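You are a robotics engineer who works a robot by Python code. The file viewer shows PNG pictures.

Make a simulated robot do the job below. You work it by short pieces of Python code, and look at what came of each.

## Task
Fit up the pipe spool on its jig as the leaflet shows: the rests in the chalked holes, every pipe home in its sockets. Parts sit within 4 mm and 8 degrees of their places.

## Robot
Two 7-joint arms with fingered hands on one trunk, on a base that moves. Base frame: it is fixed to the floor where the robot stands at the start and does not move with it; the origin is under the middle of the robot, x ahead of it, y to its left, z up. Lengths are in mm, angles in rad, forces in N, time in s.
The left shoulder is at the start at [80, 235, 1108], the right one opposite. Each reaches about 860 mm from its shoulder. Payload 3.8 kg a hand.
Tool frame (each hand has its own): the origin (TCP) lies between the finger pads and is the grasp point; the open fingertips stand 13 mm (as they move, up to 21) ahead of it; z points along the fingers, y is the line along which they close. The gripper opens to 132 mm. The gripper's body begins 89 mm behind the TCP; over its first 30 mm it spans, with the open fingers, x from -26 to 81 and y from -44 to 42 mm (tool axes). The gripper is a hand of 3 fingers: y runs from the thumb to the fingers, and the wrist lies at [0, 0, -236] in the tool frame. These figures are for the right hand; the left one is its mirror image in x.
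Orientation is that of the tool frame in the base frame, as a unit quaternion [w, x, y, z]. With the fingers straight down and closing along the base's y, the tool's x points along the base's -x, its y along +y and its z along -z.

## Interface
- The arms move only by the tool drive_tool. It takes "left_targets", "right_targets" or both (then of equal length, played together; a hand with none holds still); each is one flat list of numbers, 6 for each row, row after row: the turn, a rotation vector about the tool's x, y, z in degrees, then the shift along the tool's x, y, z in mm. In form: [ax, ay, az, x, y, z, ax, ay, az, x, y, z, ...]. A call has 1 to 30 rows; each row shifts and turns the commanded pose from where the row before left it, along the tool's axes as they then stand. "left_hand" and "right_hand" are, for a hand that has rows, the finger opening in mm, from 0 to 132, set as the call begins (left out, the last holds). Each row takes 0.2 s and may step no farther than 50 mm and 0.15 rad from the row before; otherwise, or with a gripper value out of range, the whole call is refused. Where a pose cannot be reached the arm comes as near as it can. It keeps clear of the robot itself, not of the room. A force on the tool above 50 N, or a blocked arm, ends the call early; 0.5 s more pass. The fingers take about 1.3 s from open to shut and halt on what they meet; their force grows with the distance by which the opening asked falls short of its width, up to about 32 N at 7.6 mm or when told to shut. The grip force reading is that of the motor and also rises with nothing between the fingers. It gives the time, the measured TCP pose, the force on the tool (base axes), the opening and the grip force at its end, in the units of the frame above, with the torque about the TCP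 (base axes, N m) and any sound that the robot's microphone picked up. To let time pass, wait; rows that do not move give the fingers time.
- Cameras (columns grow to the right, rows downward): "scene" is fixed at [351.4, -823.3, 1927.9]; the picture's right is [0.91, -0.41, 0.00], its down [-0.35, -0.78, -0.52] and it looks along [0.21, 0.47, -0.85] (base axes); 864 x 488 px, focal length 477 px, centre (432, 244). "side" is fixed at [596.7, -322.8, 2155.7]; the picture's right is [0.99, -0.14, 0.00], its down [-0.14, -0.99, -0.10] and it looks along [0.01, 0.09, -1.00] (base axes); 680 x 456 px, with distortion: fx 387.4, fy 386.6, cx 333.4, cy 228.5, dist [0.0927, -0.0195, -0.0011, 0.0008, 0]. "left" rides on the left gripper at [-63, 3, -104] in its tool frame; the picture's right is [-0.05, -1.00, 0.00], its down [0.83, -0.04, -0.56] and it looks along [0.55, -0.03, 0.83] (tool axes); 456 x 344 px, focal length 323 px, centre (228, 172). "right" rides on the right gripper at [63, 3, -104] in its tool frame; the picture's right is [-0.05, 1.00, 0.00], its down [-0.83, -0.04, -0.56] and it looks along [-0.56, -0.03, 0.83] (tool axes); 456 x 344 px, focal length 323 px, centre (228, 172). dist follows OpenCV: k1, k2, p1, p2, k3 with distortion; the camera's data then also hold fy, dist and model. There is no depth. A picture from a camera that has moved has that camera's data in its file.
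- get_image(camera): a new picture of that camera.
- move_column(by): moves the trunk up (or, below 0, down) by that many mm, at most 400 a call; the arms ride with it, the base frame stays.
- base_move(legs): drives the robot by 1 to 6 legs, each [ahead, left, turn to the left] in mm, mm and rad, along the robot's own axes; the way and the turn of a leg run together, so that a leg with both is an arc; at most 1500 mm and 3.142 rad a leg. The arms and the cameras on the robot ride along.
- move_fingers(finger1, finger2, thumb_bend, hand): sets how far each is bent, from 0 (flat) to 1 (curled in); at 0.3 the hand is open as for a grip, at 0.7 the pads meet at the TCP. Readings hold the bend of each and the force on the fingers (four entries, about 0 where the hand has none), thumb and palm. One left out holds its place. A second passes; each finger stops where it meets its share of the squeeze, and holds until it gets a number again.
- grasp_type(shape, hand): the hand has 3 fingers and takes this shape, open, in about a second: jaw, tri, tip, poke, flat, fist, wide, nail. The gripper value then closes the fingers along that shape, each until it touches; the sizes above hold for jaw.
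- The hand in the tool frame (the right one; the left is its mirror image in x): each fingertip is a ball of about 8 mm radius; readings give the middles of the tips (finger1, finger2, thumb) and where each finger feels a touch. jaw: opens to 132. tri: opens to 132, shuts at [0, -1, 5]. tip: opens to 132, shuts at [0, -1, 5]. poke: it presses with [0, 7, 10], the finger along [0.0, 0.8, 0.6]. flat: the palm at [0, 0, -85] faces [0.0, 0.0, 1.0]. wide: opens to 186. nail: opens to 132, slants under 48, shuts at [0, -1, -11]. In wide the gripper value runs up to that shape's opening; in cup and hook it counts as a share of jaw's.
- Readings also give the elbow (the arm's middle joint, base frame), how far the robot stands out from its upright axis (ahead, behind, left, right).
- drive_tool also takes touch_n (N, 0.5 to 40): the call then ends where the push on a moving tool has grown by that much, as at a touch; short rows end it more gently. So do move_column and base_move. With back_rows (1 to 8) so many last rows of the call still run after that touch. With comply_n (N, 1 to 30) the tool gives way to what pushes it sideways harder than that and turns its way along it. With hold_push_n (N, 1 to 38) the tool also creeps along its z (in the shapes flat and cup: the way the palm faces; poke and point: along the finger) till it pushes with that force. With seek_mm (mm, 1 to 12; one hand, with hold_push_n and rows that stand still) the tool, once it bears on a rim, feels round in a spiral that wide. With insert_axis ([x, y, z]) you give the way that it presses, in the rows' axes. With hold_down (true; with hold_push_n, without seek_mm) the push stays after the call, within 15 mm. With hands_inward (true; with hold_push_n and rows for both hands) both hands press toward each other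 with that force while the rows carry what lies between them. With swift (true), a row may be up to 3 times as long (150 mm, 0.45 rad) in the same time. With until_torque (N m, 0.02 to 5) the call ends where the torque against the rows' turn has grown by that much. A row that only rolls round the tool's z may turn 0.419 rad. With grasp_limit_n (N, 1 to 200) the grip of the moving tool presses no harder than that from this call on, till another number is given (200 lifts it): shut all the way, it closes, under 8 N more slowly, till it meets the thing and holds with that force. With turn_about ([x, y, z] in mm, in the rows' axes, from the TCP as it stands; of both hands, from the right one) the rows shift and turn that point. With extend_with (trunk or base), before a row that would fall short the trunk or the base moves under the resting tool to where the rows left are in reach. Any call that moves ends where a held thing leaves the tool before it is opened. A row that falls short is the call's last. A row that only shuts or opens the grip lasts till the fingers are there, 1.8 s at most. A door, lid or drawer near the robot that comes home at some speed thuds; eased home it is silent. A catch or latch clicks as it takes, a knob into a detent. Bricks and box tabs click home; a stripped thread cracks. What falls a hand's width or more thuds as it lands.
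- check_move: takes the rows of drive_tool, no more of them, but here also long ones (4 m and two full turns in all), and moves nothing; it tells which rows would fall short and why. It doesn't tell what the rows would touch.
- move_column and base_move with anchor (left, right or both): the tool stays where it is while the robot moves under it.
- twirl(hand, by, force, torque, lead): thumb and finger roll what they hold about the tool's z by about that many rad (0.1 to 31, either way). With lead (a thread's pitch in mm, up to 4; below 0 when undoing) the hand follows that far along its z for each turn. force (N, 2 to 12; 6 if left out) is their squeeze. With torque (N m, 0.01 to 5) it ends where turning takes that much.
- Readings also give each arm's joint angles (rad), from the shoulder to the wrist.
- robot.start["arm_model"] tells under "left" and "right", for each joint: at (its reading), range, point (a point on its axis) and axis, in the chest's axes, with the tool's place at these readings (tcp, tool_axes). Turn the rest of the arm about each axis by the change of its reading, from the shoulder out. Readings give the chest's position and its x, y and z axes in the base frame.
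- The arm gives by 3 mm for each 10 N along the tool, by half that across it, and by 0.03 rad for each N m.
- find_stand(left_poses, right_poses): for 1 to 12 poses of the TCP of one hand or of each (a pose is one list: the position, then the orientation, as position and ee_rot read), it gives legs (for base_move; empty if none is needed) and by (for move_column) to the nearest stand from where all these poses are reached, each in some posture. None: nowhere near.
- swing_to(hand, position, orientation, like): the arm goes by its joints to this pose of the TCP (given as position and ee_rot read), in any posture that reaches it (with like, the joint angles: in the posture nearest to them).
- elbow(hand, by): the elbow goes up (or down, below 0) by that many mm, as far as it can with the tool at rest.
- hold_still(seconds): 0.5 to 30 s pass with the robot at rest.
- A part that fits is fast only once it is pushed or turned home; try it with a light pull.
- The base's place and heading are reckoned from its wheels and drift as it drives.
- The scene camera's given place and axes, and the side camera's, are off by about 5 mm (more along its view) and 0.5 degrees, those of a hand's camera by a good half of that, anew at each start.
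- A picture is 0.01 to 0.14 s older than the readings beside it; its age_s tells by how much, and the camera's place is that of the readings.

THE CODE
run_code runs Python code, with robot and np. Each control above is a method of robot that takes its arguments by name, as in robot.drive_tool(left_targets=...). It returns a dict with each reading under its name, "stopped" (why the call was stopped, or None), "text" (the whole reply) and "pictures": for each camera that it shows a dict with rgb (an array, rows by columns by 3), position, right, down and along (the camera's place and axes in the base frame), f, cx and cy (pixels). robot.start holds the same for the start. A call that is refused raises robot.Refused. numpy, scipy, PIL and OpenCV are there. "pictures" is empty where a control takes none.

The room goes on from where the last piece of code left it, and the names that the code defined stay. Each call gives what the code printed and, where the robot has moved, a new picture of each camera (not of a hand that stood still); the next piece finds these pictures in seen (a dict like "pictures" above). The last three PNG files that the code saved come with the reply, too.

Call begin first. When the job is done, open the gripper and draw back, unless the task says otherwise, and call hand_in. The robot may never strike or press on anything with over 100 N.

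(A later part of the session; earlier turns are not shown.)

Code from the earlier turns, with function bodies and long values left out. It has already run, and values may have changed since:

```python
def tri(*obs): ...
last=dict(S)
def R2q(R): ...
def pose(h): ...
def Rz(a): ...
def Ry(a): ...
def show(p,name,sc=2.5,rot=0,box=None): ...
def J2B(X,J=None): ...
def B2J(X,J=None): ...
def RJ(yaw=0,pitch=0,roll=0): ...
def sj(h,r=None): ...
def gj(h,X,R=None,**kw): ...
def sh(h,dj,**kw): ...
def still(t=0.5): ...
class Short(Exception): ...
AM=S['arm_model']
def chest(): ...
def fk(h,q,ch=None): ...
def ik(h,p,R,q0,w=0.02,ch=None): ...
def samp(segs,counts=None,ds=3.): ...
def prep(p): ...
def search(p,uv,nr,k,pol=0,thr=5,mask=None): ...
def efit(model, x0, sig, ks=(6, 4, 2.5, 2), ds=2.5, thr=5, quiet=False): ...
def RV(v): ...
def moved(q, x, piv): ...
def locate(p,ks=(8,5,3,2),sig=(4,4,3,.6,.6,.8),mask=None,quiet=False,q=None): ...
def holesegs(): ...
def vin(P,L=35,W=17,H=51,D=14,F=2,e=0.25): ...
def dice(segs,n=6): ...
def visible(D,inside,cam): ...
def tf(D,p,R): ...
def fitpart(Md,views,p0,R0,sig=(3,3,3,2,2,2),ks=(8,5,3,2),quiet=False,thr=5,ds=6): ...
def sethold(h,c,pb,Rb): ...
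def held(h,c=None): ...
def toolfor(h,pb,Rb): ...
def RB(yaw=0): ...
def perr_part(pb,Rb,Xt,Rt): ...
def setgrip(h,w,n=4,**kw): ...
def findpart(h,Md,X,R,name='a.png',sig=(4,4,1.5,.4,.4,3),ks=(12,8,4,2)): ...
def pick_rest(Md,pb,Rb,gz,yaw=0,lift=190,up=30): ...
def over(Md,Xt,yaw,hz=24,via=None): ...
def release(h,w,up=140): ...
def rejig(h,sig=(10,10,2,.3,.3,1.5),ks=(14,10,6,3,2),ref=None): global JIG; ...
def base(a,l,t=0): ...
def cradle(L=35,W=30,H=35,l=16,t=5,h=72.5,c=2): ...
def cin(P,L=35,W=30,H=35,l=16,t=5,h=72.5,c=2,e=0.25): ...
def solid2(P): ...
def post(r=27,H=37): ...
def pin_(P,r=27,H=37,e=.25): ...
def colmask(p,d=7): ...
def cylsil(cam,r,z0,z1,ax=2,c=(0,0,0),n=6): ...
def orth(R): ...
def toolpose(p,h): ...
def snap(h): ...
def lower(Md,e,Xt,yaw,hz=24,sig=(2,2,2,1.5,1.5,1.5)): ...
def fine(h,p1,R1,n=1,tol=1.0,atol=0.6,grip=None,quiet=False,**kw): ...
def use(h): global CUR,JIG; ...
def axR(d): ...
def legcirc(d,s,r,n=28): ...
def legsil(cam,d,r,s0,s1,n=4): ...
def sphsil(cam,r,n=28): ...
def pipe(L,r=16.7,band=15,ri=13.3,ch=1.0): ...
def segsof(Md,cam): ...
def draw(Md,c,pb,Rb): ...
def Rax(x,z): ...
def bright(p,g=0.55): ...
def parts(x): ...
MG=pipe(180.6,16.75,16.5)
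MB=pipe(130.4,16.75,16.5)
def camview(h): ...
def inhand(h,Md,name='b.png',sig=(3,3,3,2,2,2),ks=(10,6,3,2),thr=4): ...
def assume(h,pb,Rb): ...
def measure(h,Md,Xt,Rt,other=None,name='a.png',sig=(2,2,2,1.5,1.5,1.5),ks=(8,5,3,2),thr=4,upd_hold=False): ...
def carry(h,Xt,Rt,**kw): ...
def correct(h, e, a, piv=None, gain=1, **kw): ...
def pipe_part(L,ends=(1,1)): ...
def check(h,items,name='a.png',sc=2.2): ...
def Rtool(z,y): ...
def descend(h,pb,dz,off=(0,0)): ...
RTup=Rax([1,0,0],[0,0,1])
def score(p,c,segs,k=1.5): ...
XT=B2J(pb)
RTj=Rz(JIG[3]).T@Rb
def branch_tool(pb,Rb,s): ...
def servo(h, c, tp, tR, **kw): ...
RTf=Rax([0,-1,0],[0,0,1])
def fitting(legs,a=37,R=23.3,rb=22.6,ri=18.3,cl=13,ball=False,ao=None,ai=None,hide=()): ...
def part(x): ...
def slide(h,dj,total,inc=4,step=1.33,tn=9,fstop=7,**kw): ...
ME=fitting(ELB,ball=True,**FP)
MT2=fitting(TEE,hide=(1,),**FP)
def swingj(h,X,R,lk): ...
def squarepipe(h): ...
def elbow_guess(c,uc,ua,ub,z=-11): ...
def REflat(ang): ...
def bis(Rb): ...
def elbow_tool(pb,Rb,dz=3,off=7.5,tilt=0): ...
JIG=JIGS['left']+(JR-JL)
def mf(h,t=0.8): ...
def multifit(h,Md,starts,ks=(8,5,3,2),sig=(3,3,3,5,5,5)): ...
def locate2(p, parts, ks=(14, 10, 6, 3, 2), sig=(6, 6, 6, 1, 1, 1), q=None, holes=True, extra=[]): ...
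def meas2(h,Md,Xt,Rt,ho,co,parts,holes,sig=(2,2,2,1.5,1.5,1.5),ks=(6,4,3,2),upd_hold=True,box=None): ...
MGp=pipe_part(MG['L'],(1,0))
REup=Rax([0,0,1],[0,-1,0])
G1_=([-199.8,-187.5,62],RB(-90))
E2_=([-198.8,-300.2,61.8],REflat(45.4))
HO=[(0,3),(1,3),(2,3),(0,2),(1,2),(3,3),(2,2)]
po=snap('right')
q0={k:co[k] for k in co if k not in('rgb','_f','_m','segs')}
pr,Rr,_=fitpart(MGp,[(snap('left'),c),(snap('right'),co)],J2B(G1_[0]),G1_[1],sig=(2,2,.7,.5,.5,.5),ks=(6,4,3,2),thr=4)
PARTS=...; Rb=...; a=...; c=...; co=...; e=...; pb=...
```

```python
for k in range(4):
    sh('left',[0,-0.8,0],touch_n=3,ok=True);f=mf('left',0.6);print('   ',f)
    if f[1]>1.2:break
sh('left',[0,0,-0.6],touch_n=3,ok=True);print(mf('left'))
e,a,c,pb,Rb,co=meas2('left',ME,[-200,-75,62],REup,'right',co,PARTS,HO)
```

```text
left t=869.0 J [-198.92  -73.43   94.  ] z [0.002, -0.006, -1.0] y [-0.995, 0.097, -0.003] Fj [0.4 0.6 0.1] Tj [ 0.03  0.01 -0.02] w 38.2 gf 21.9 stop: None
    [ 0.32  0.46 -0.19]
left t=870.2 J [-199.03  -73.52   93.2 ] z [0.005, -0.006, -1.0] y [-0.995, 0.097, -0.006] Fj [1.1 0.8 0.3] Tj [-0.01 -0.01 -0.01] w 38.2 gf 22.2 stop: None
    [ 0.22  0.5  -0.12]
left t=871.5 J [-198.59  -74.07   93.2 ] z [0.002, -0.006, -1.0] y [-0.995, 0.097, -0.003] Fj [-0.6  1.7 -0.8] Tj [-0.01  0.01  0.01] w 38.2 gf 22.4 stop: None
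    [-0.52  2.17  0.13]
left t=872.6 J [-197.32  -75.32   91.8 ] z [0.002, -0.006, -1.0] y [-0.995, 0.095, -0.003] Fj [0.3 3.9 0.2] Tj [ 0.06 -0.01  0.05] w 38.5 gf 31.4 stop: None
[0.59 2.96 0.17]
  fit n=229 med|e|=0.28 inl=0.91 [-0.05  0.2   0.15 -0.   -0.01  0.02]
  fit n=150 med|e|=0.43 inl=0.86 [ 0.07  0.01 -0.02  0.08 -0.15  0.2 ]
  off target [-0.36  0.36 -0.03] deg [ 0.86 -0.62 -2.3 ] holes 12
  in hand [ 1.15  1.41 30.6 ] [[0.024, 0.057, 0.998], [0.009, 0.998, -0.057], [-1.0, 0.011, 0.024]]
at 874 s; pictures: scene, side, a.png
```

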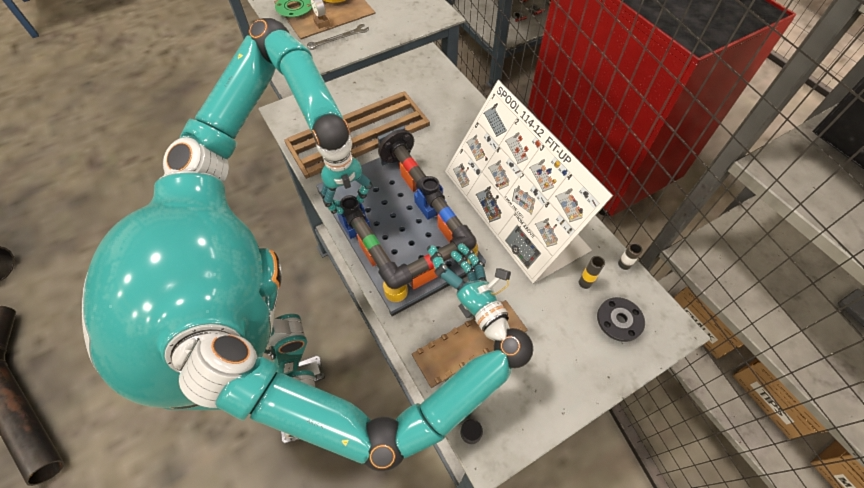

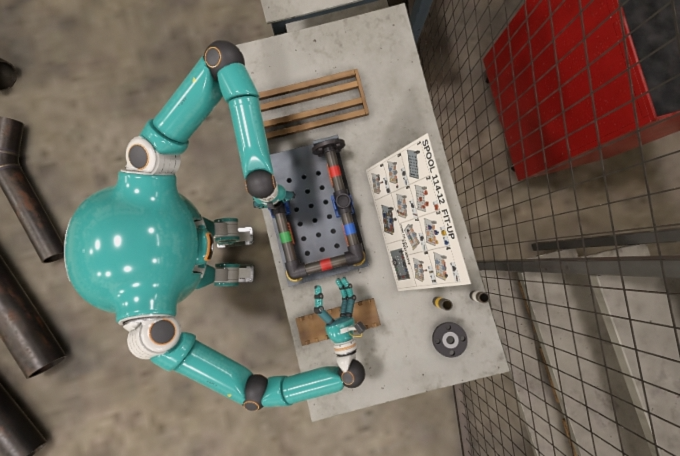

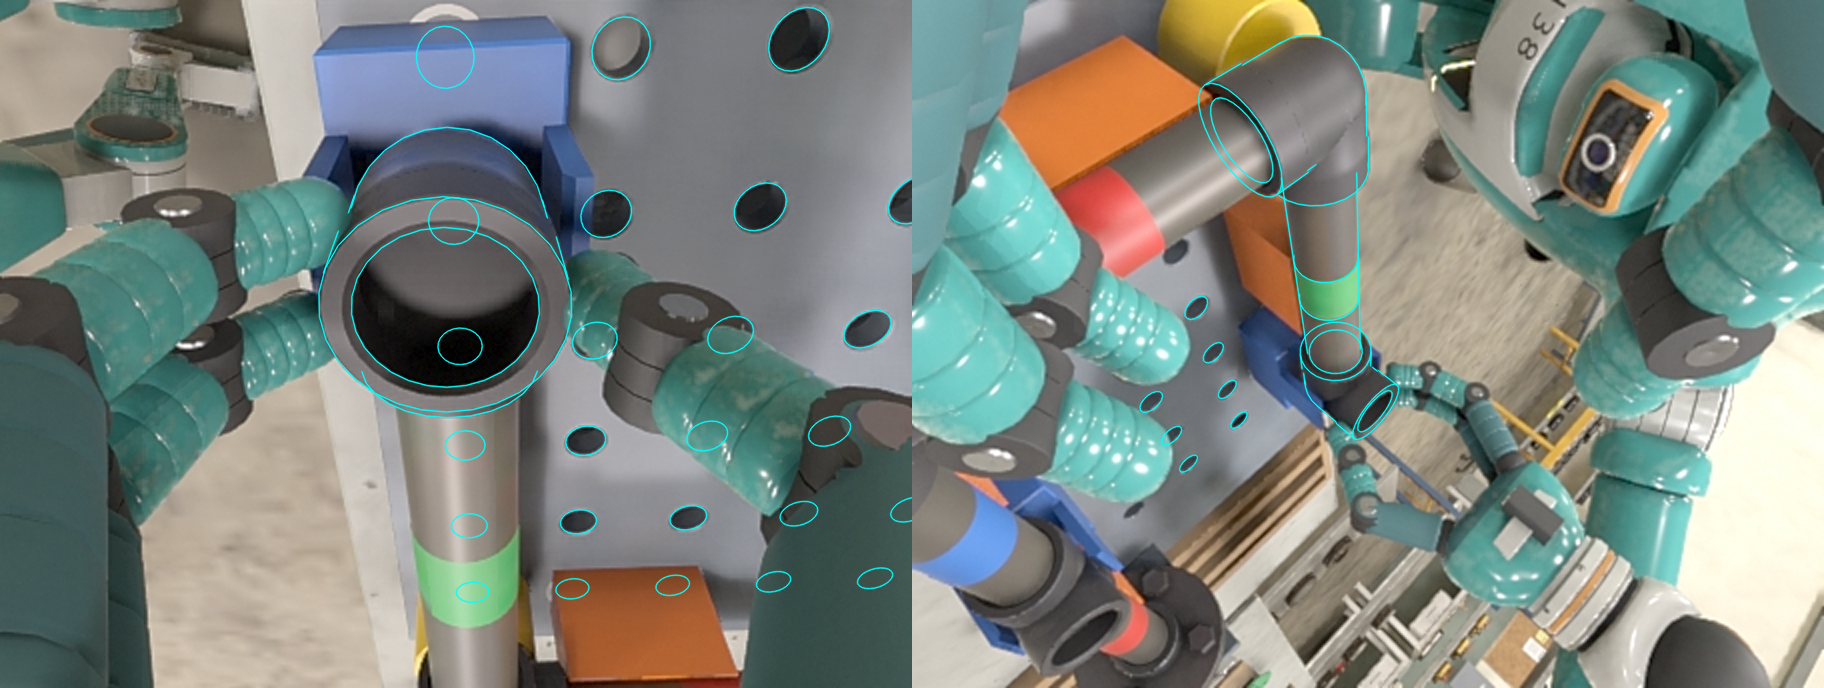

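```python
correct('left',[-0.3,-0.5,0],[0.3,-0.5,-1],piv=pb)
for k in range(5):
    f=mf('left',0.5);print('   ',f)
    if f[2]>2.5:break
    sh('left',[0,0,-0.5])
e,a,c,pb,Rb,co=meas2('left',ME,[-200,-75,62],REup,'right',co,PARTS,HO)
setgrip('left',64,n=5)
e,a,c,pb,Rb,co=meas2('left',ME,[-200,-75,62],REup,'right',co,PARTS,HO)
```

```text
left t=874.6 J [-197.94  -74.55   93.1 ] z [-0.001, -0.008, -1.0] y [-0.997, 0.083, 0.0] Fj [ 0.1 -0.  -0.3] Tj [0.01 0.01 0.02] w 38.5 gf 22.2 stop: None
    [-0.2   0.17 -0.04]
left t=875.3 J [-197.95  -74.65   93.3 ] z [0.001, -0.007, -1.0] y [-0.997, 0.083, -0.001] Fj [-0.4 -0.1 -0.1] Tj [ 0.01  0.03 -0.01] w 39.0 gf 22.0 stop: None
    [-0.1  -0.05  0.27]
left t=876.6 J [-197.95  -74.65   92.8 ] z [0.001, -0.007, -1.0] y [-0.997, 0.083, -0.001] Fj [0.1 0.7 2.5] Tj [ 0.02  0.01 -0.01] w 39.0 gf 22.7 stop: None
    [-0.67  0.52  1.8 ]
left t=877.5 J [-197.94  -74.55   92.7 ] z [0.001, -0.007, -1.0] y [-0.996, 0.086, -0.001] Fj [0.7 0.1 2.9] Tj [ 0.01 -0.    0.01] w 39.1 gf 31.7 stop: None
    [-0.06  0.5   2.95]
  fit n=228 med|e|=0.26 inl=0.94 [-0.17 -0.21 -0.03  0.01 -0.01  0.02]
  fit n=153 med|e|=0.47 inl=0.83 [ 0.11  0.05  0.08  0.18 -0.23 -0.2 ]
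  off target [ 0.24  0.38 -0.26] deg [ 0.03 -0.35 -2.79] holes 13
  in hand [ 1.72  1.42 30.36] [[0.011, 0.034, 0.999], [0.008, 0.999, -0.034], [-1.0, 0.009, 0.011]]
left t=880.5 J [-198.71  -74.26   91.1 ] z [0.001, -0.007, -1.0] y [-0.997, 0.083, -0.001] Fj [-0.8  0.3  0.8] Tj [ 0.04  0.01 -0.02] w 63.2 gf 0.0 stop: None
  fit n=223 med|e|=0.27 inl=0.93 [-0.12  0.2  -0.11 -0.01 -0.02 -0.02]
  fit n=182 med|e|=0.50 inl=0.81 [ 0.02  0.09  0.16  0.1  -0.08 -0.06]
  off target [ 0.15  0.07 -0.05] deg [ 0.24 -0.12 -2.76] holes 14
  in hand [ 1.77  1.49 29.4 ] [[0.011, 0.034, 0.999], [0.005, 0.999, -0.034], [-1.0, 0.005, 0.011]]
at 881 s; pictures: scene, left, side, a.png
```

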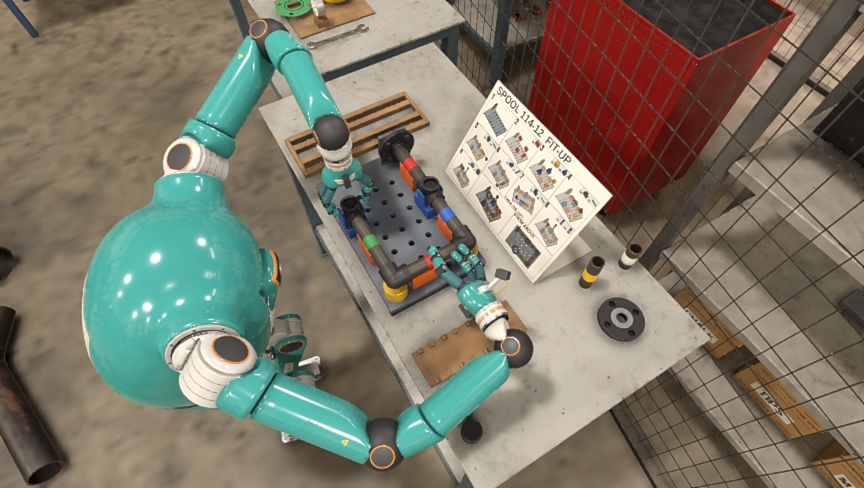

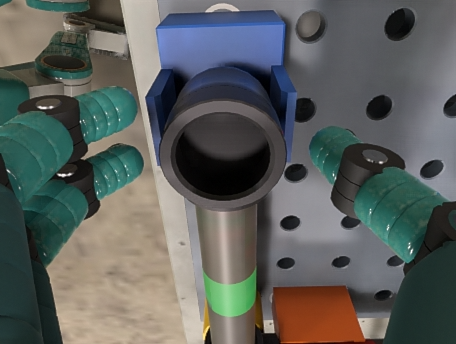

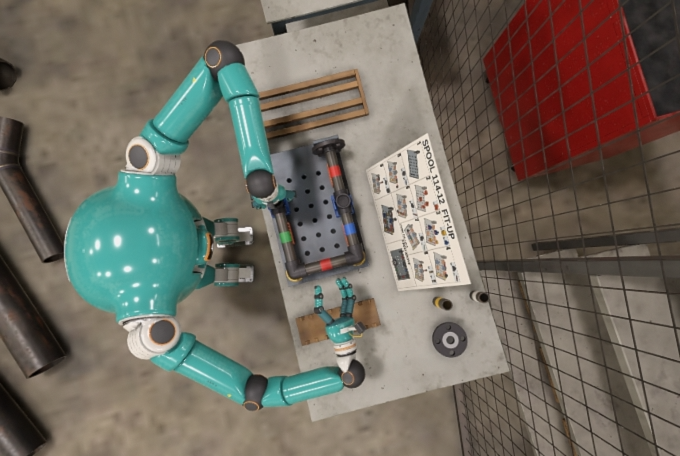

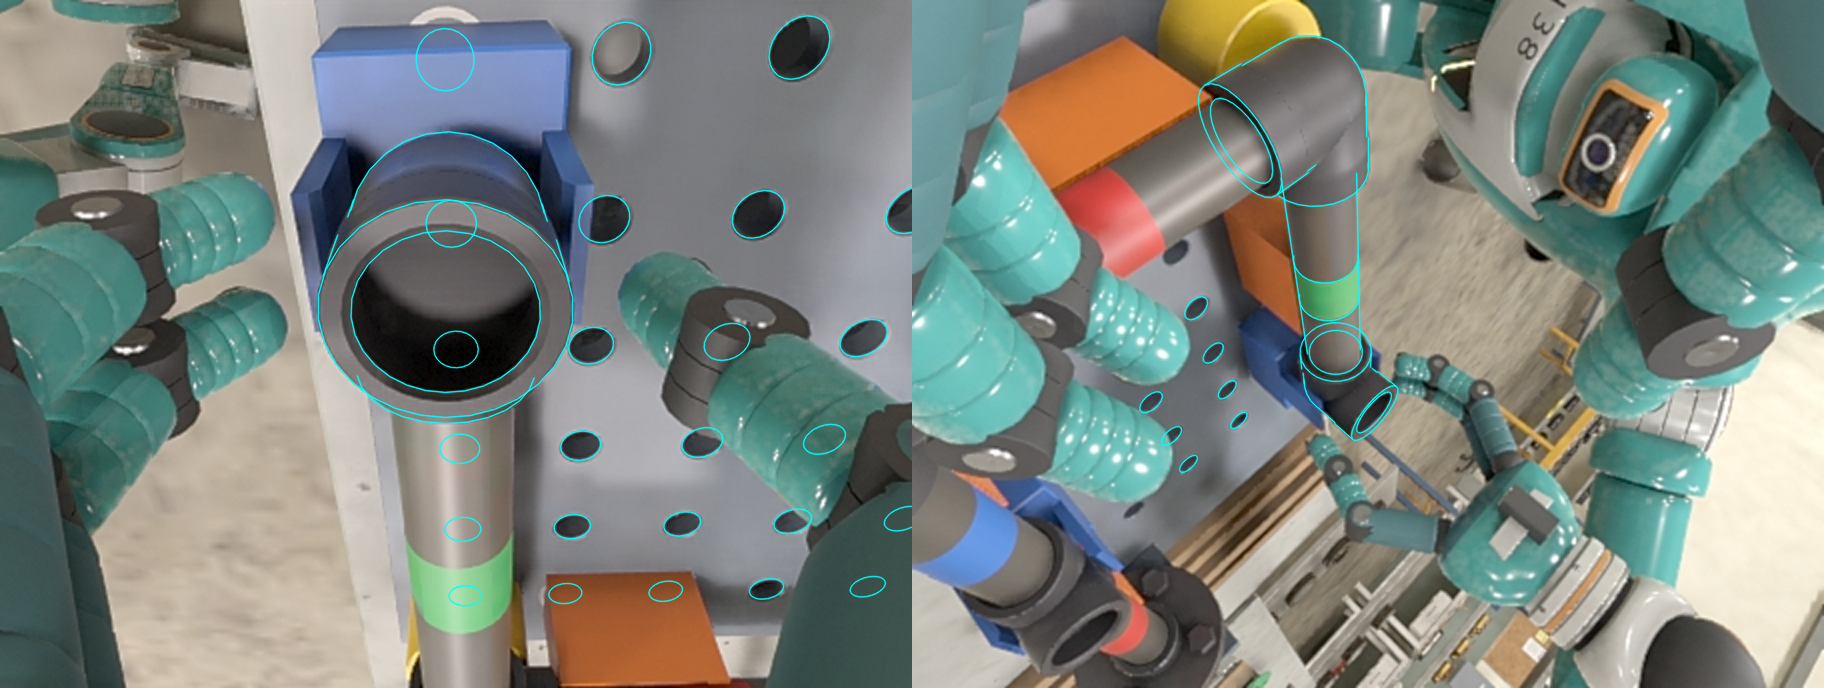

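```python
sh('left',[0,0,40],step=10);sh('left',[0,0,50]);gj('left',[-150,-90,160],RJ(10),grip=120)
MGq=pipe_part(MG['L'],(0,0))
out=check('left',[('elbow3',ME,[-200,-75,62],REup),('green',MGq,[-200,-187.5,62],RB(-90))],name='b.png')
print(RTup, XT, RTj, RTf)
gj('left',[-50,-110,170],RJ(130))
out=check('left',[('tee',MT2,[0,-125,62],Rax([0,1,0],[0,0,1])),('blue',pipe_part(MB['L'],(0,0)),[0,-212.5,62],RB(90))])
```

```text
left t=882.3 J [-197.4   -75.11  132.  ] z [0.001, -0.007, -1.0] y [-0.997, 0.083, -0.001] Fj [ 0.1 -0.1 -0.3] Tj [-0.01  0.03  0.01] w 63.2 gf 0.1 stop: None
left t=883.2 J [-198.37  -73.9   182.  ] z [0.001, -0.007, -1.0] y [-0.997, 0.083, -0.001] Fj [-0.7 -0.4 -0.1] Tj [-0.01  0.   -0.02] w 63.4 gf 0.1 stop: None
left t=885.9 J [-148.4   -92.25  158.8 ] z [-0.002, -0.002, -1.0] y [-0.175, 0.985, -0.002] Fj [0.1 0.5 0. ] Tj [-0.   -0.03 -0.01] w 119.8 gf 0.0 stop: None
   elbow3 off [ 0.27 -0.38  0.02] deg [-0.86  0.64  0.43]
   green off [ 0.21 -0.18 -0.03] deg [0.53 0.   0.06]
   holes 10
[[ 0.99 -0.13  0.  ]
 [ 0.13  0.99  0.  ]
 [ 0.    0.    1.  ]] [ -43.89 -303.02  145.91] [[ 0.99 -0.1   0.02]
 [ 0.08  0.93  0.36]
 [-0.06 -0.36  0.93]] [[ 0.1   0.99  0.  ]
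 [-0.99  0.1   0.  ]
 [ 0.    0.    1.  ]]
left t=890.3 J [ -51.19 -109.34  169.4 ] z [-0.009, 0.005, -1.0] y [-0.769, -0.639, 0.004] Fj [-0.9  0.8  0.3] Tj [-0.02  0.   -0.02] w 119.8 gf 0.1 stop: None
   tee off [ 0.54 -0.12 -0.23] deg [-0.4  -0.71  0.13]
   blue off [ 0.04  0.24 -0.23] deg [ 0.25 -0.    0.57]
   holes 9
at 891 s; pictures: scene, left, side, b.png, a.png
```

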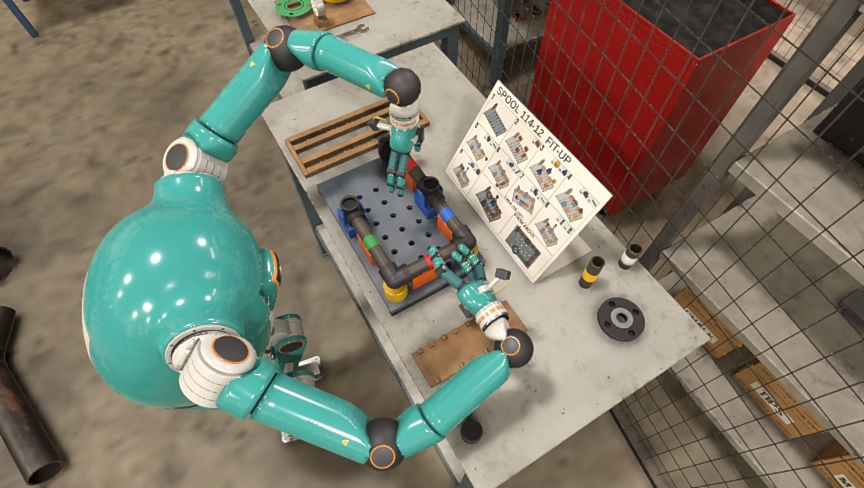

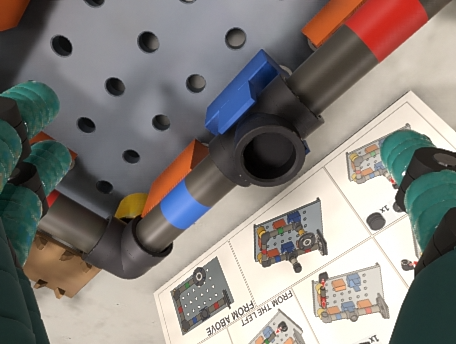

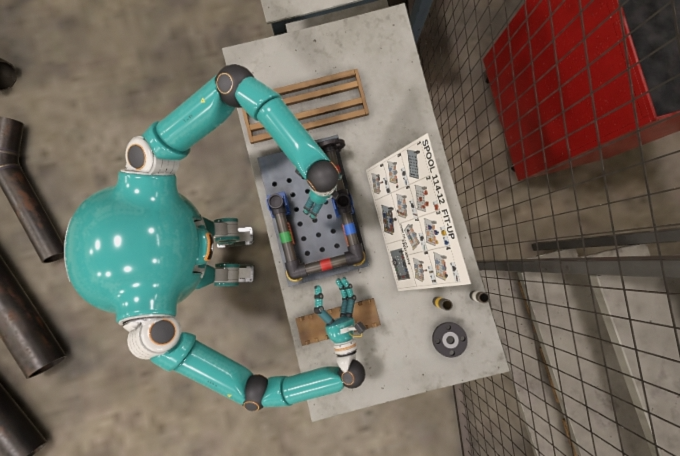

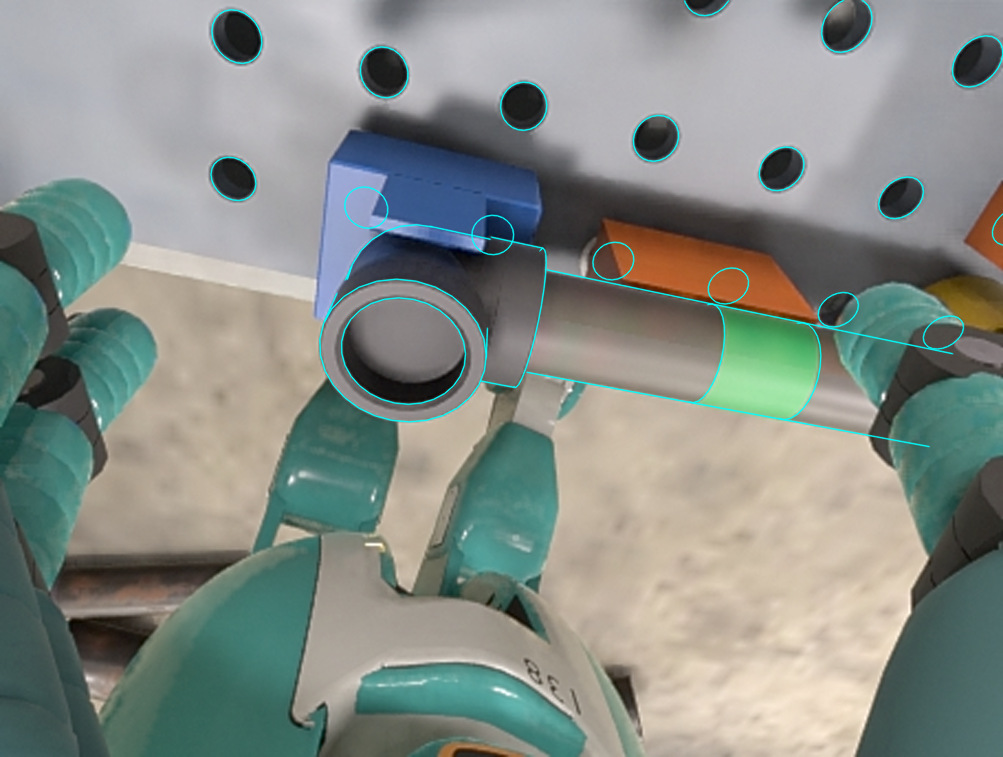

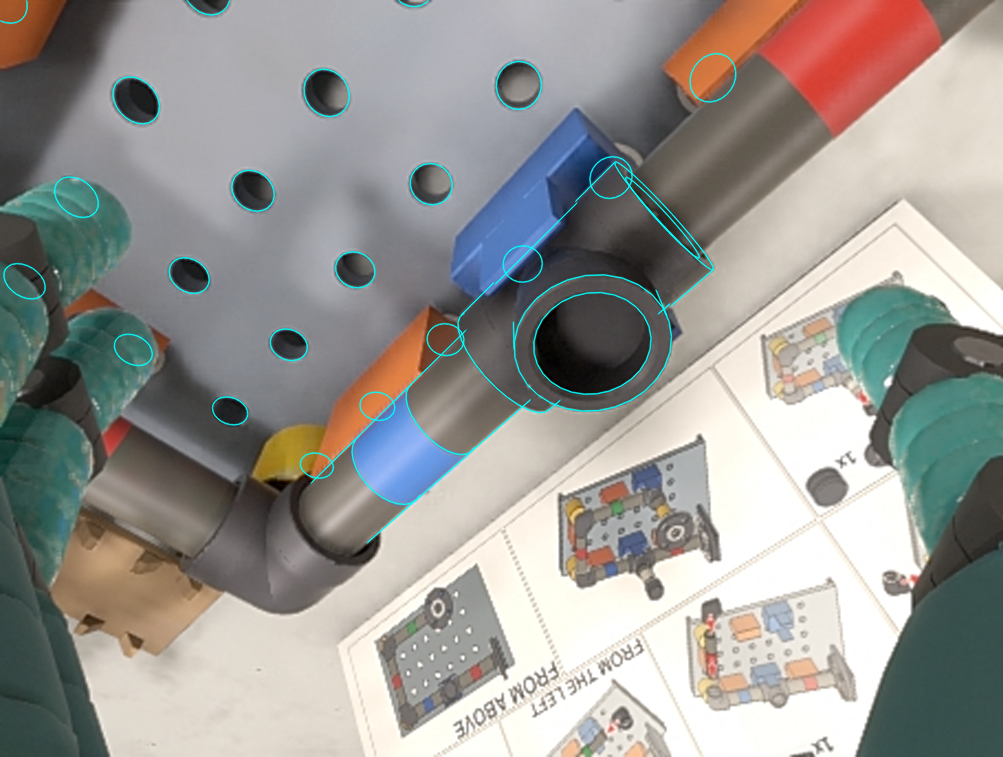

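```python
print(last['stands out'],last['trunk travel left (down, up)'],last['chest position'],last['chest axes'],last['robot x, y, heading'])
s=robot.get_image(camera='scene')['pictures']['scene'];s2=robot.get_image(camera='side')['pictures']['side']
show(s,'a.png',6,box=(520,200,740,380));show(s2,'b.png',6,box=(380,250,560,400))
print(B2J([last['robot x, y, heading'][0],last['robot x, y, heading'][1],0]))
```

```text
[638.0, 280.0, 426.0, 506.0] [-403.0, 79.0] [93.1, -200.7, 1105.4] [[0.9144, -0.0877, -0.3952], [0.0954, 0.9954, 0.0], [0.3934, -0.0377, 0.9186]] [59.6, -198.9, -0.097]
[-596.37 -123.86 -895.7 ]
at 891 s; pictures: a.png, b.png
```

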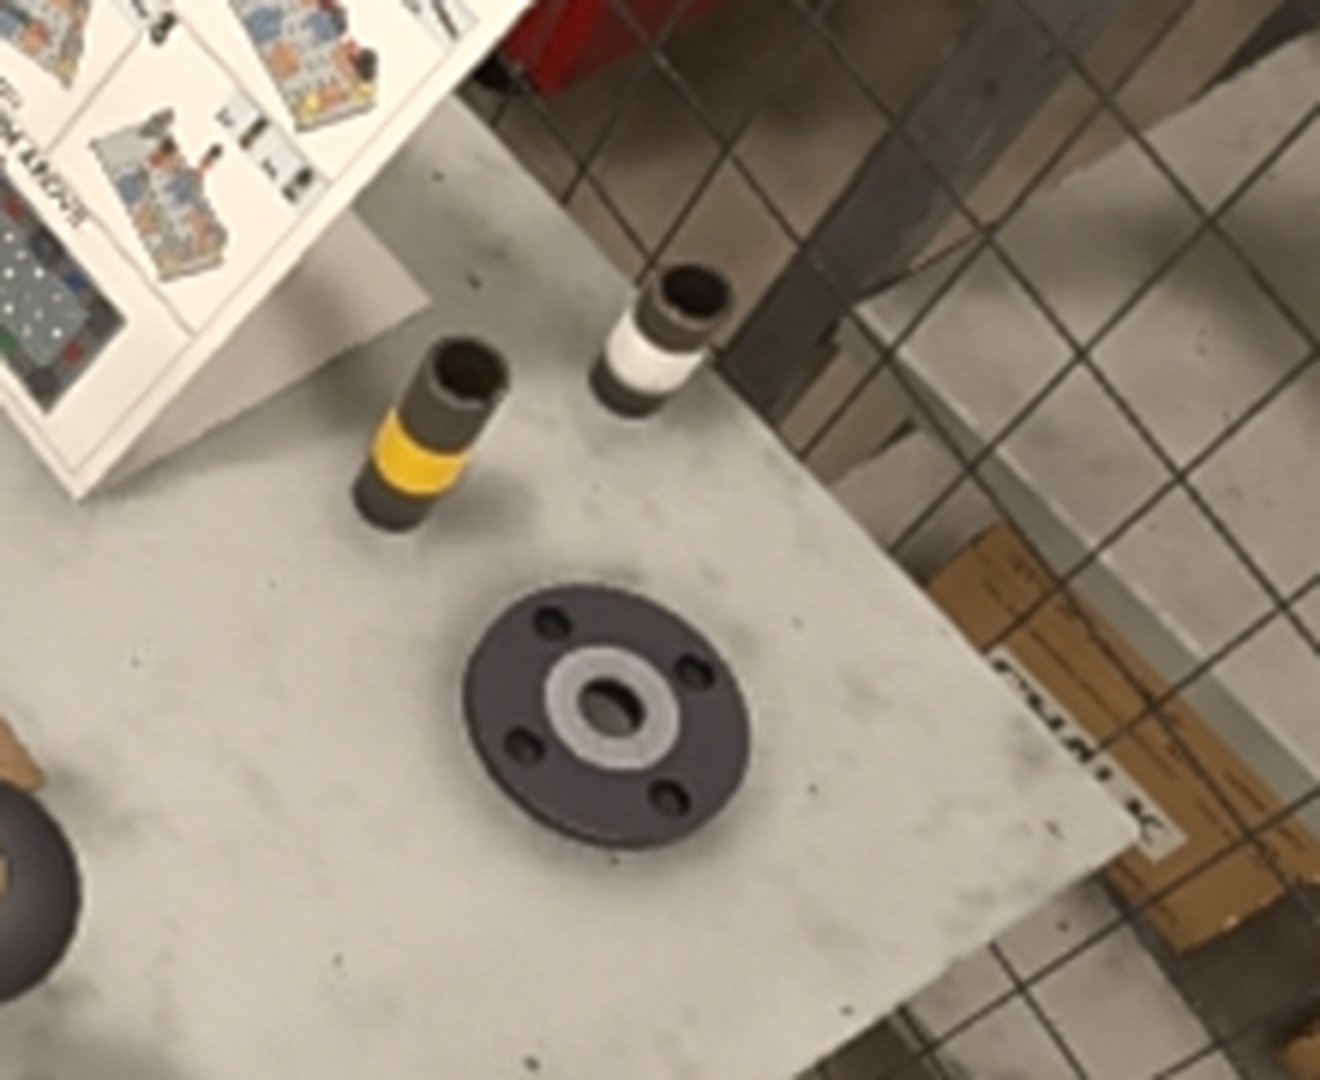

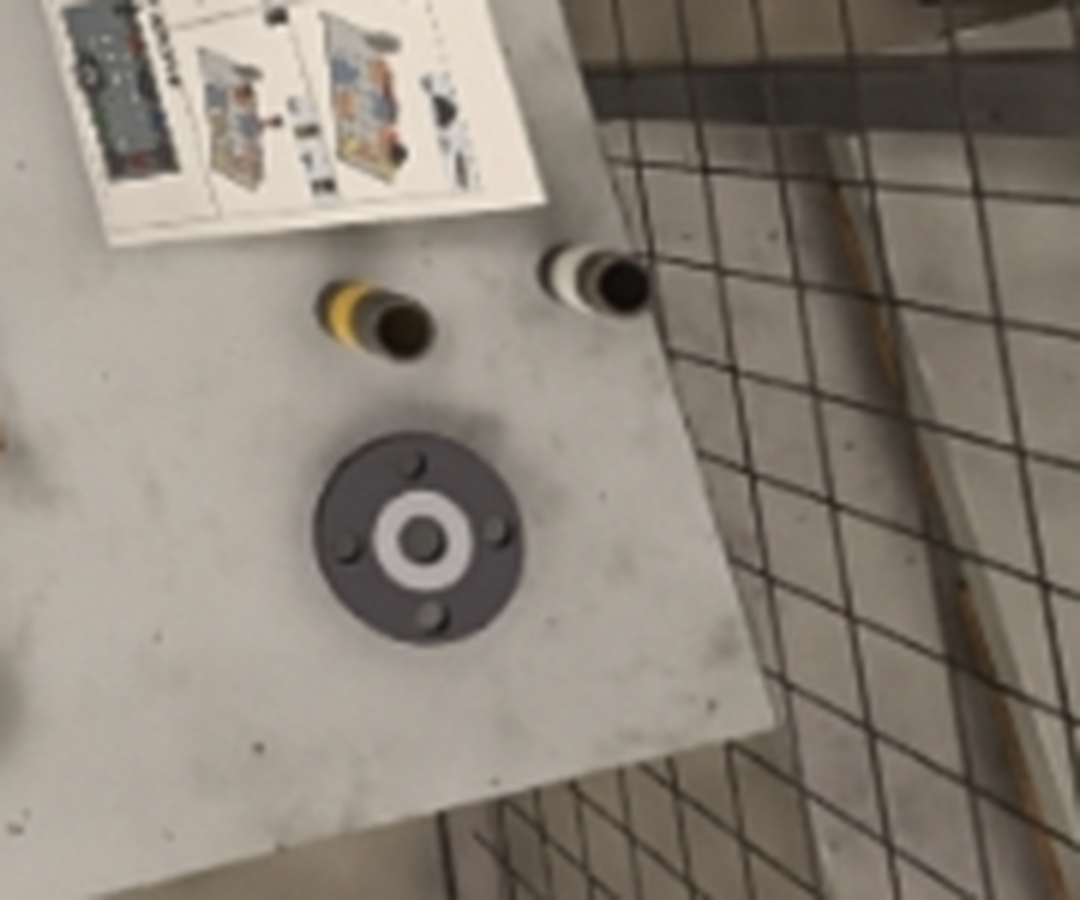

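```python
use('right')
def px(u,v,box,sc=6): return box[0]+u/sc,box[1]+v/sc
ba,bb=(520,200),(380,250)
for nm,a_,b_ in [('ytop',(468,375),(404,328)),('wtop',(692,292),(620,285)),('flange',(612,707),(423,540))]:
    X,r_=tri((s,*px(*a_,ba)),(s2,*px(*b_,bb)));print(nm,B2J(X),r_)
def hchest(X,Y,th):
    b=np.array(last['robot x, y, heading']);cp,cR=chest()
    R0=Rz(np.degrees(b[2]));rel=R0.T@(cp-[b[0],b[1],0]);R1=Rz(JIG[3]+th);p1=J2B([X,Y,0]);p1[2]=0
    return p1+R1@rel,R1@R0.T@cR
def RH(hd,pitch=0):
    z=Rz(hd)@Ry(pitch)@np.array([1.,0,0]);x=Rz(hd)@Ry(pitch)@np.array([0,0,1.]);return Rax(x,z)
print(np.array(AM['right']['range']),last['right_joint angles'])
for bs in [(-475,-215,0),(-475,-290,10),(-475,-330,15)]:
    ch=hchest(*bs)
    for X,hd in [([222,-500,35],30),([222,-500,35],45),([340,-510,25],20),([340,-510,25],35)]:
        q,e_=ik('right',J2B(X),RH(hd),np.array([1.8,1.2,-1.2,1.1,2.6,-0.7,0.5]),ch=ch);pts=fk('right',q,ch)[2]
        print(bs,X,hd,q,round(e_,1),'elbow',B2J(pts[3]).round(),'d',np.linalg.norm(pts[5]-pts[1]).round())
```

```text
ytop [ 223.45 -513.41   63.88] [3.5, 3.5]
wtop [ 341.94 -525.36   38.89] [4.2, 4.2]
flange [ 219.38 -634.73  -14.82] [3.8, 3.8]
[[-1.15  2.97]
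 [-0.4   2.57]
 [-2.57  2.57]
 [ 0.03  2.51]
 [-2.86  2.86]
 [-2.01  2.01]
 [-3.    3.  ]] [1.213, 0.911, -0.281, 1.316, 2.52, -1.463, 1.131]
(-475, -215, 0) [222, -500, 35] 30 [ 0.75  1.03 -0.33  1.54  2.5  -0.16  0.12] 0.0 elbow [-270. -700.   44.] d 486.0
(-475, -215, 0) [222, -500, 35] 45 [ 0.9   1.07 -0.44  1.27  2.81 -0.6  -0.13] 0.0 elbow [-241. -698.   70.] d 535.0
(-475, -215, 0) [340, -510, 25] 20 [ 1.09  0.8  -0.41  1.04  2.49 -0.17 -0.02] 0.0 elbow [-179. -622.   44.] d 568.0
(-475, -215, 0) [340, -510, 25] 35 [ 1.28  0.81 -0.58  0.63  2.81 -0.67 -0.25] 0.0 elbow [-144. -608.   85.] d 608.0
(-475, -290, 10) [222, -500, 35] 30 [ 1.05  1.51 -1.14  1.81  1.93  0.57  1.13] 0.0 elbow [-183. -781.  185.] d 430.0
(-475, -290, 10) [222, -500, 35] 45 [ 0.58  1.09 -0.16  1.56  2.65 -0.37 -0.  ] 0.0 elbow [-228. -763.   50.] d 482.0
(-475, -290, 10) [340, -510, 25] 20 [ 0.98  1.09 -0.67  1.36  2.11  0.25  0.68] 0.0 elbow [-147. -719.   82.] d 520.0
(-475, -290, 10) [340, -510, 25] 35 [ 0.94  0.96 -0.35  1.12  2.68 -0.35 -0.11] 0.0 elbow [-147. -698.   52.] d 557.0
(-475, -330, 15) [222, -500, 35] 30 [ 1.06  1.57 -1.21  1.91  2.08  0.7   1.  ] 0.0 elbow [-151. -802.  201.] d 407.0
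(-475, -330, 15) [222, -500, 35] 45 [ 0.45  1.08 -0.06  1.68  2.54 -0.27  0.09] 0.0 elbow [-217. -792.   43.] d 458.0
(-475, -330, 15) [340, -510, 25] 20 [ 1.06  1.26 -0.95  1.48  2.24  0.49  0.76] 0.0 elbow [-111. -753.  128.] d 498.0
(-475, -330, 15) [340, -510, 25] 35 [ 0.81  0.98 -0.24  1.27  2.57 -0.24 -0.  ] 0.0 elbow [-140. -731.   41.] d 535.0
at 891 s; pictures: none, as the robot has not moved
```

```python
for bs in [(-470,-330,30),(-470,-400,40),(-470,-420,50),(-470,-440,60),(-440,-420,45)]:
    ch=hchest(*bs)
    for X in [[222,-505,50],[340,-515,30],[340,-515,110],[222,-628,-15]]:
        q,e_=ik('right',J2B(X),RJ(-90),np.array([1.99,1.5,-1.38,0.9,1.77,-1.6,0.5]),ch=ch);pts=fk('right',q,ch)[2]
        print(bs,X,q,round(e_,1),'elbow',B2J(pts[3]).round(),'sh',B2J(pts[1]).round(),'d',np.linalg.norm(pts[5]-pts[1]).round())
r=robot.find_stand(right_poses=[[float(v) for v in J2B([340,-515,30])]+R2q(RJ(-90)),[float(v) for v in J2B([340,-515,100])]+R2q(RJ(-90))]);print(r['text'])
```

```text
(-470, -330, 30) [222, -505, 50] [ 1.85  1.65 -1.46  1.41  1.82 -1.52  0.69] 0.0 elbow [ -25. -673.  294.] sh [-284. -492.  220.] d 510.0
(-470, -330, 30) [340, -515, 30] [ 1.85  1.07 -1.44  0.2   1.75 -1.62  0.06] 2.0 elbow [  39. -505.  244.] sh [-284. -492.  220.] d 623.0
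(-470, -330, 30) [340, -515, 110] [ 2.01  1.1  -1.5   0.19  1.72 -1.72  0.06] 9.0 elbow [  33. -504.  287.] sh [-284. -491.  223.] d 623.0
(-470, -330, 30) [222, -628, -15] [ 1.69  1.8  -1.59  1.34  1.91 -1.31  0.39] 0.0 elbow [ -57. -713.  288.] sh [-284. -493.  217.] d 523.0
(-470, -400, 40) [222, -505, 50] [ 1.85  1.82 -1.5   1.55  1.84 -1.49  0.83] 0.0 elbow [  -0. -705.  302.] sh [-258. -528.  220.] d 486.0
(-470, -400, 40) [340, -515, 30] [ 1.77  1.44 -1.44  0.73  1.82 -1.56  0.39] 0.0 elbow [  54. -602.  263.] sh [-258. -528.  218.] d 600.0
(-470, -400, 40) [340, -515, 110] [ 1.95  1.39 -1.45  0.57  1.73 -1.74  0.32] 0.0 elbow [  53. -579.  293.] sh [-259. -527.  222.] d 612.0
(-470, -400, 40) [222, -628, -15] [ 1.74  2.   -1.7   1.52  1.91 -1.25  0.53] 0.0 elbow [ -38. -749.  305.] sh [-258. -528.  218.] d 491.0
(-470, -420, 50) [222, -505, 50] [ 1.85  2.07 -1.58  1.64  1.86 -1.46  0.83] 0.0 elbow [   1. -705.  312.] sh [-240. -509.  220.] d 466.0
(-470, -420, 50) [340, -515, 30] [ 1.7   1.73 -1.53  0.93  1.93 -1.48  0.44] 0.0 elbow [  59. -617.  282.] sh [-239. -510.  217.] d 581.0
(-470, -420, 50) [340, -515, 110] [ 1.88  1.71 -1.46  0.81  1.79 -1.71  0.41] 0.0 elbow [  59. -606.  300.] sh [-240. -509.  220.] d 593.0
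(-470, -420, 50) [222, -628, -15] [ 1.82  2.24 -1.86  1.59  1.9  -1.23  0.52] 0.0 elbow [ -38. -745.  311.] sh [-239. -509.  219.] d 477.0
(-470, -440, 60) [222, -505, 50] [ 1.87  2.31 -1.66  1.7   1.86 -1.45  0.81] 0.0 elbow [  -3. -701.  314.] sh [-228. -487.  220.] d 455.0
(-470, -440, 60) [340, -515, 30] [ 1.72  1.97 -1.73  1.02  2.04 -1.41  0.42] 0.0 elbow [  60. -613.  302.] sh [-227. -488.  218.] d 570.0
(-470, -440, 60) [340, -515, 110] [ 1.85  1.97 -1.55  0.92  1.86 -1.67  0.42] 0.0 elbow [  59. -610.  309.] sh [-228. -487.  220.] d 582.0
(-470, -440, 60) [222, -628, -15] [ 1.9   2.48 -1.95  1.62  1.85 -1.27  0.5 ] 0.0 elbow [ -43. -741.  301.] sh [-228. -487.  221.] d 471.0
(-440, -420, 45) [222, -505, 50] [ 1.86  1.99 -1.53  1.74  1.85 -1.46  0.93] 0.0 elbow [  22. -726.  310.] sh [-218. -529.  220.] d 446.0
(-440, -420, 45) [340, -515, 30] [ 1.75  1.69 -1.51  1.1   1.88 -1.48  0.57] 0.0 elbow [  74. -651.  285.] sh [-218. -529.  218.] d 560.0
(-440, -420, 45) [340, -515, 110] [ 1.91  1.68 -1.45  1.    1.79 -1.7   0.55] 0.0 elbow [  73. -643.  302.] sh [-218. -528.  221.] d 572.0
(-440, -420, 45) [222, -628, -15] [ 1.79  2.18 -1.78  1.71  1.86 -1.23  0.63] 0.0 elbow [ -24. -771.  313.] sh [-218. -529.  219.] d 451.0
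legs: [[225.0, -150.0, 0.0], [0.0, 0.0, 1.047]]
by: 0.0
at 891 s; pictures: scene, side
```

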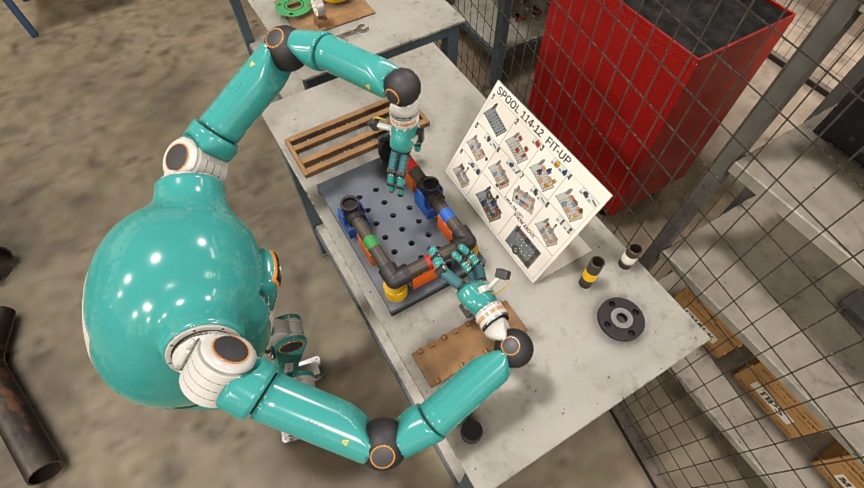

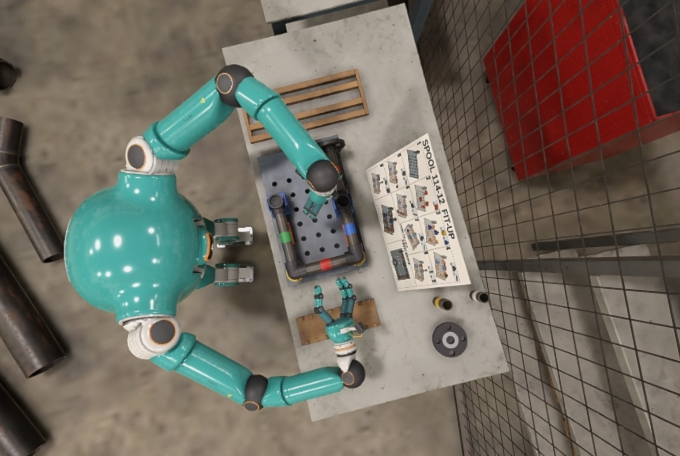

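```python
use('left');gj('left',[-110,20,190],RJ(70),grip=70);gj('left',[-110,120,190],RJ(20));print(last['left_joint angles'])
use('right')
gj('right',[-100,-420,200]);gj('right',[-110,-480,170],RJ(-138));print(last['right_joint angles'],B2J(last['right_elbow']))
gj('right',[-110,-520,160],RJ(-30));gj('right',[-110,-560,150],RJ(70),grip=56);print(last['right_joint angles'],B2J(last['right_elbow']))
def baseJ():
    b=last['robot x, y, heading'];X=B2J([b[0],b[1],0]);return X[0],X[1],np.degrees(b[2])-JIG[3]
def baseto(X,Y,th,turn_first=False):
    x,y,t=baseJ();dt=np.radians(th-t)
    if turn_first and abs(dt)>0.01: base(0,0,dt);x,y,t=baseJ();dt=0
    d=Rz(t).T@np.array([X-x,Y-y,0]);base(d[0],d[1],dt if abs(dt)>0.01 else 0);print('baseJ',np.round(baseJ(),1))
def ride(h,X,Y,th):
    x,y,t=baseJ();p=B2J(pose(h)[0]);return (Rz(th-t)@(p-[x,y,0])+[X,Y,0]).round()
print(baseJ(),[ride(h,-470,-275,t) for h in('left','right') for t in(baseJ()[2],15)])
```

```text
left t=893.0 J [-111.37   21.34  189.9 ] z [0.0, 0.0, -1.0] y [-0.94, 0.342, 0.0] Fj [-0.2 -0.4  0.6] Tj [ 0.03 -0.    0.05] w 69.7 gf 0.1 stop: None
left t=894.9 J [-109.89  120.19  190.2 ] z [0.002, -0.004, -1.0] y [-0.344, 0.939, -0.004] Fj [-0.4 -0.3 -0.1] Tj [ 0.02 -0.02  0.01] w 69.7 gf 0.0 stop: None
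[2.251, 1.679, -1.356, 1.88, -1.129, 1.838, -0.26]
right t=895.9 J [-100.24 -419.77  200.75] z [0.022, 1.0, 0.004] y [0.731, -0.014, -0.682] Fj [ 0.5  0.7 -0.3] Tj [-0.01 -0.02  0.04] w 71.8 gf 0.0 stop: None
right t=898.9 J [-109.23 -481.32  169.85] z [0.002, 0.001, -1.0] y [0.667, -0.745, 0.001] Fj [-0.2 -1.  -0.6] Tj [ 0.05 -0.02  0.02] w 71.8 gf 0.0 stop: None
[2.046, 1.175, -1.162, 1.417, 1.784, -1.868, 1.367] [-368.8  -598.52  312.75]
right t=902.4 J [-109.85 -519.07  159.35] z [0.002, 0.006, -1.0] y [0.501, 0.865, 0.006] Fj [-0.2  0.7 -0.9] Tj [ 0.03 -0.05 -0.04] w 71.8 gf 0.2 stop: None
right t=905.5 J [-111.39 -560.72  149.65] z [-0.002, -0.004, -1.0] y [-0.942, 0.336, 0.001] Fj [ 1.2 -0.4 -0.2] Tj [-0.02 -0.02 -0.03] w 55.7 gf 0.1 stop: None
[1.936, 1.251, -1.07, 1.316, 1.682, -1.895, -2.484] [-388.18 -620.89  288.45]
(np.float64(-596.2118160763109), np.float64(-114.49286890816848), np.float64(-13.03930483888551)) [array([ 21., -43., 194.]), array([-146.,  160.,  194.]), array([  15., -721.,  150.]), array([ 168., -441.,  150.])]
at 906 s; pictures: scene, right, left, side
```

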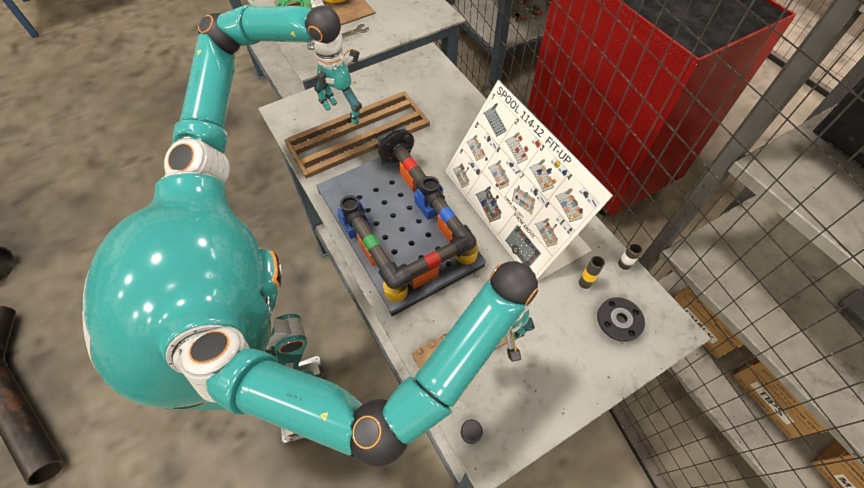

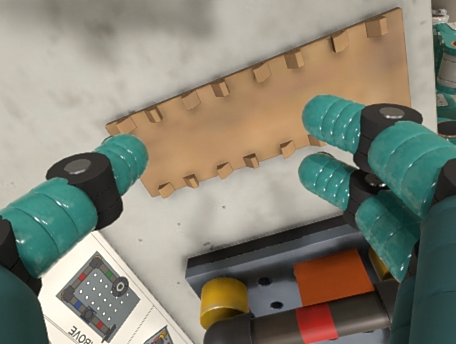

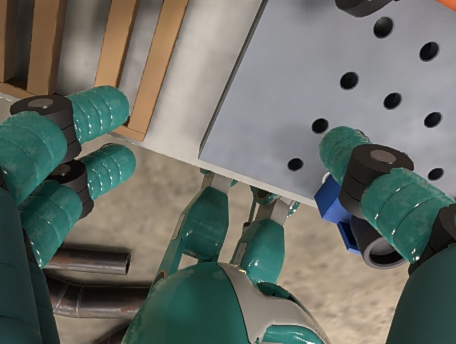

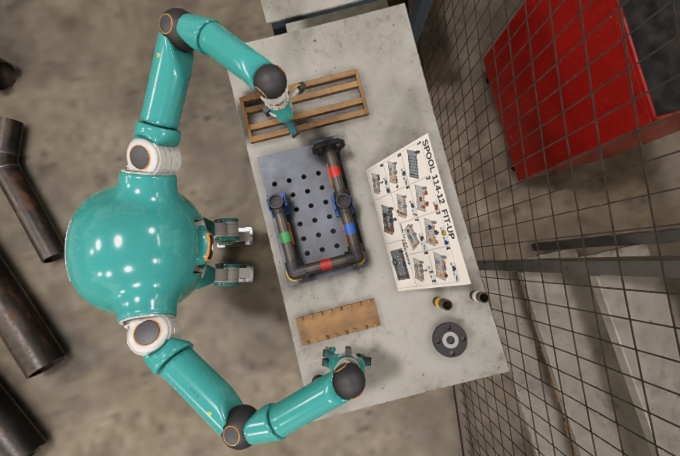

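```python
gj('right',[-215,-635,150],RJ(35));print(last['right_joint angles'])
print([ride(h,-470,-275,t) for h in('left','right') for t in(baseJ()[2],15)])
baseto(-470,-275,15);sj('right');sj('left');print(last['right_joint angles'])
p=snap('right');show(p,'a.png',2,180)
```

```text
right t=907.0 J [-215.94 -632.62  150.45] z [0.007, -0.002, -1.0] y [-0.57, 0.822, -0.006] Fj [ 1.  -0.8  0.5] Tj [ 0.02 -0.03  0.02] w 55.7 gf 0.0 stop: None
[1.824, 1.634, -1.056, 1.59, 1.81, -1.838, -1.957]
[array([ 21., -43., 194.]), array([-146.,  160.,  194.]), array([ -90., -793.,  150.]), array([ 109., -554.,  150.])]
[]
base [209.4, -337.7, 0.384] None
baseJ [-465.8 -271.6   14.5]
right t=910.6 J [ 110.19 -560.77  151.35] z [0.002, -0.004, -1.0] y [-0.886, 0.465, -0.003] Fj [0.  0.9 0.1] Tj [ 0.    0.   -0.01] w 55.7 gf 0.1 stop: None
left t=910.6 J [-140.16  157.14  192.45] z [0.004, 0.001, -1.0] y [-0.726, 0.688, -0.002] Fj [ 0.9  0.3 -1. ] Tj [-0.02  0.02  0.  ] w 69.7 gf 0.0 stop: None
[1.826, 1.63, -1.056, 1.583, 1.808, -1.845, -1.962]
at 911 s; pictures: scene, right, left, side, a.png
```

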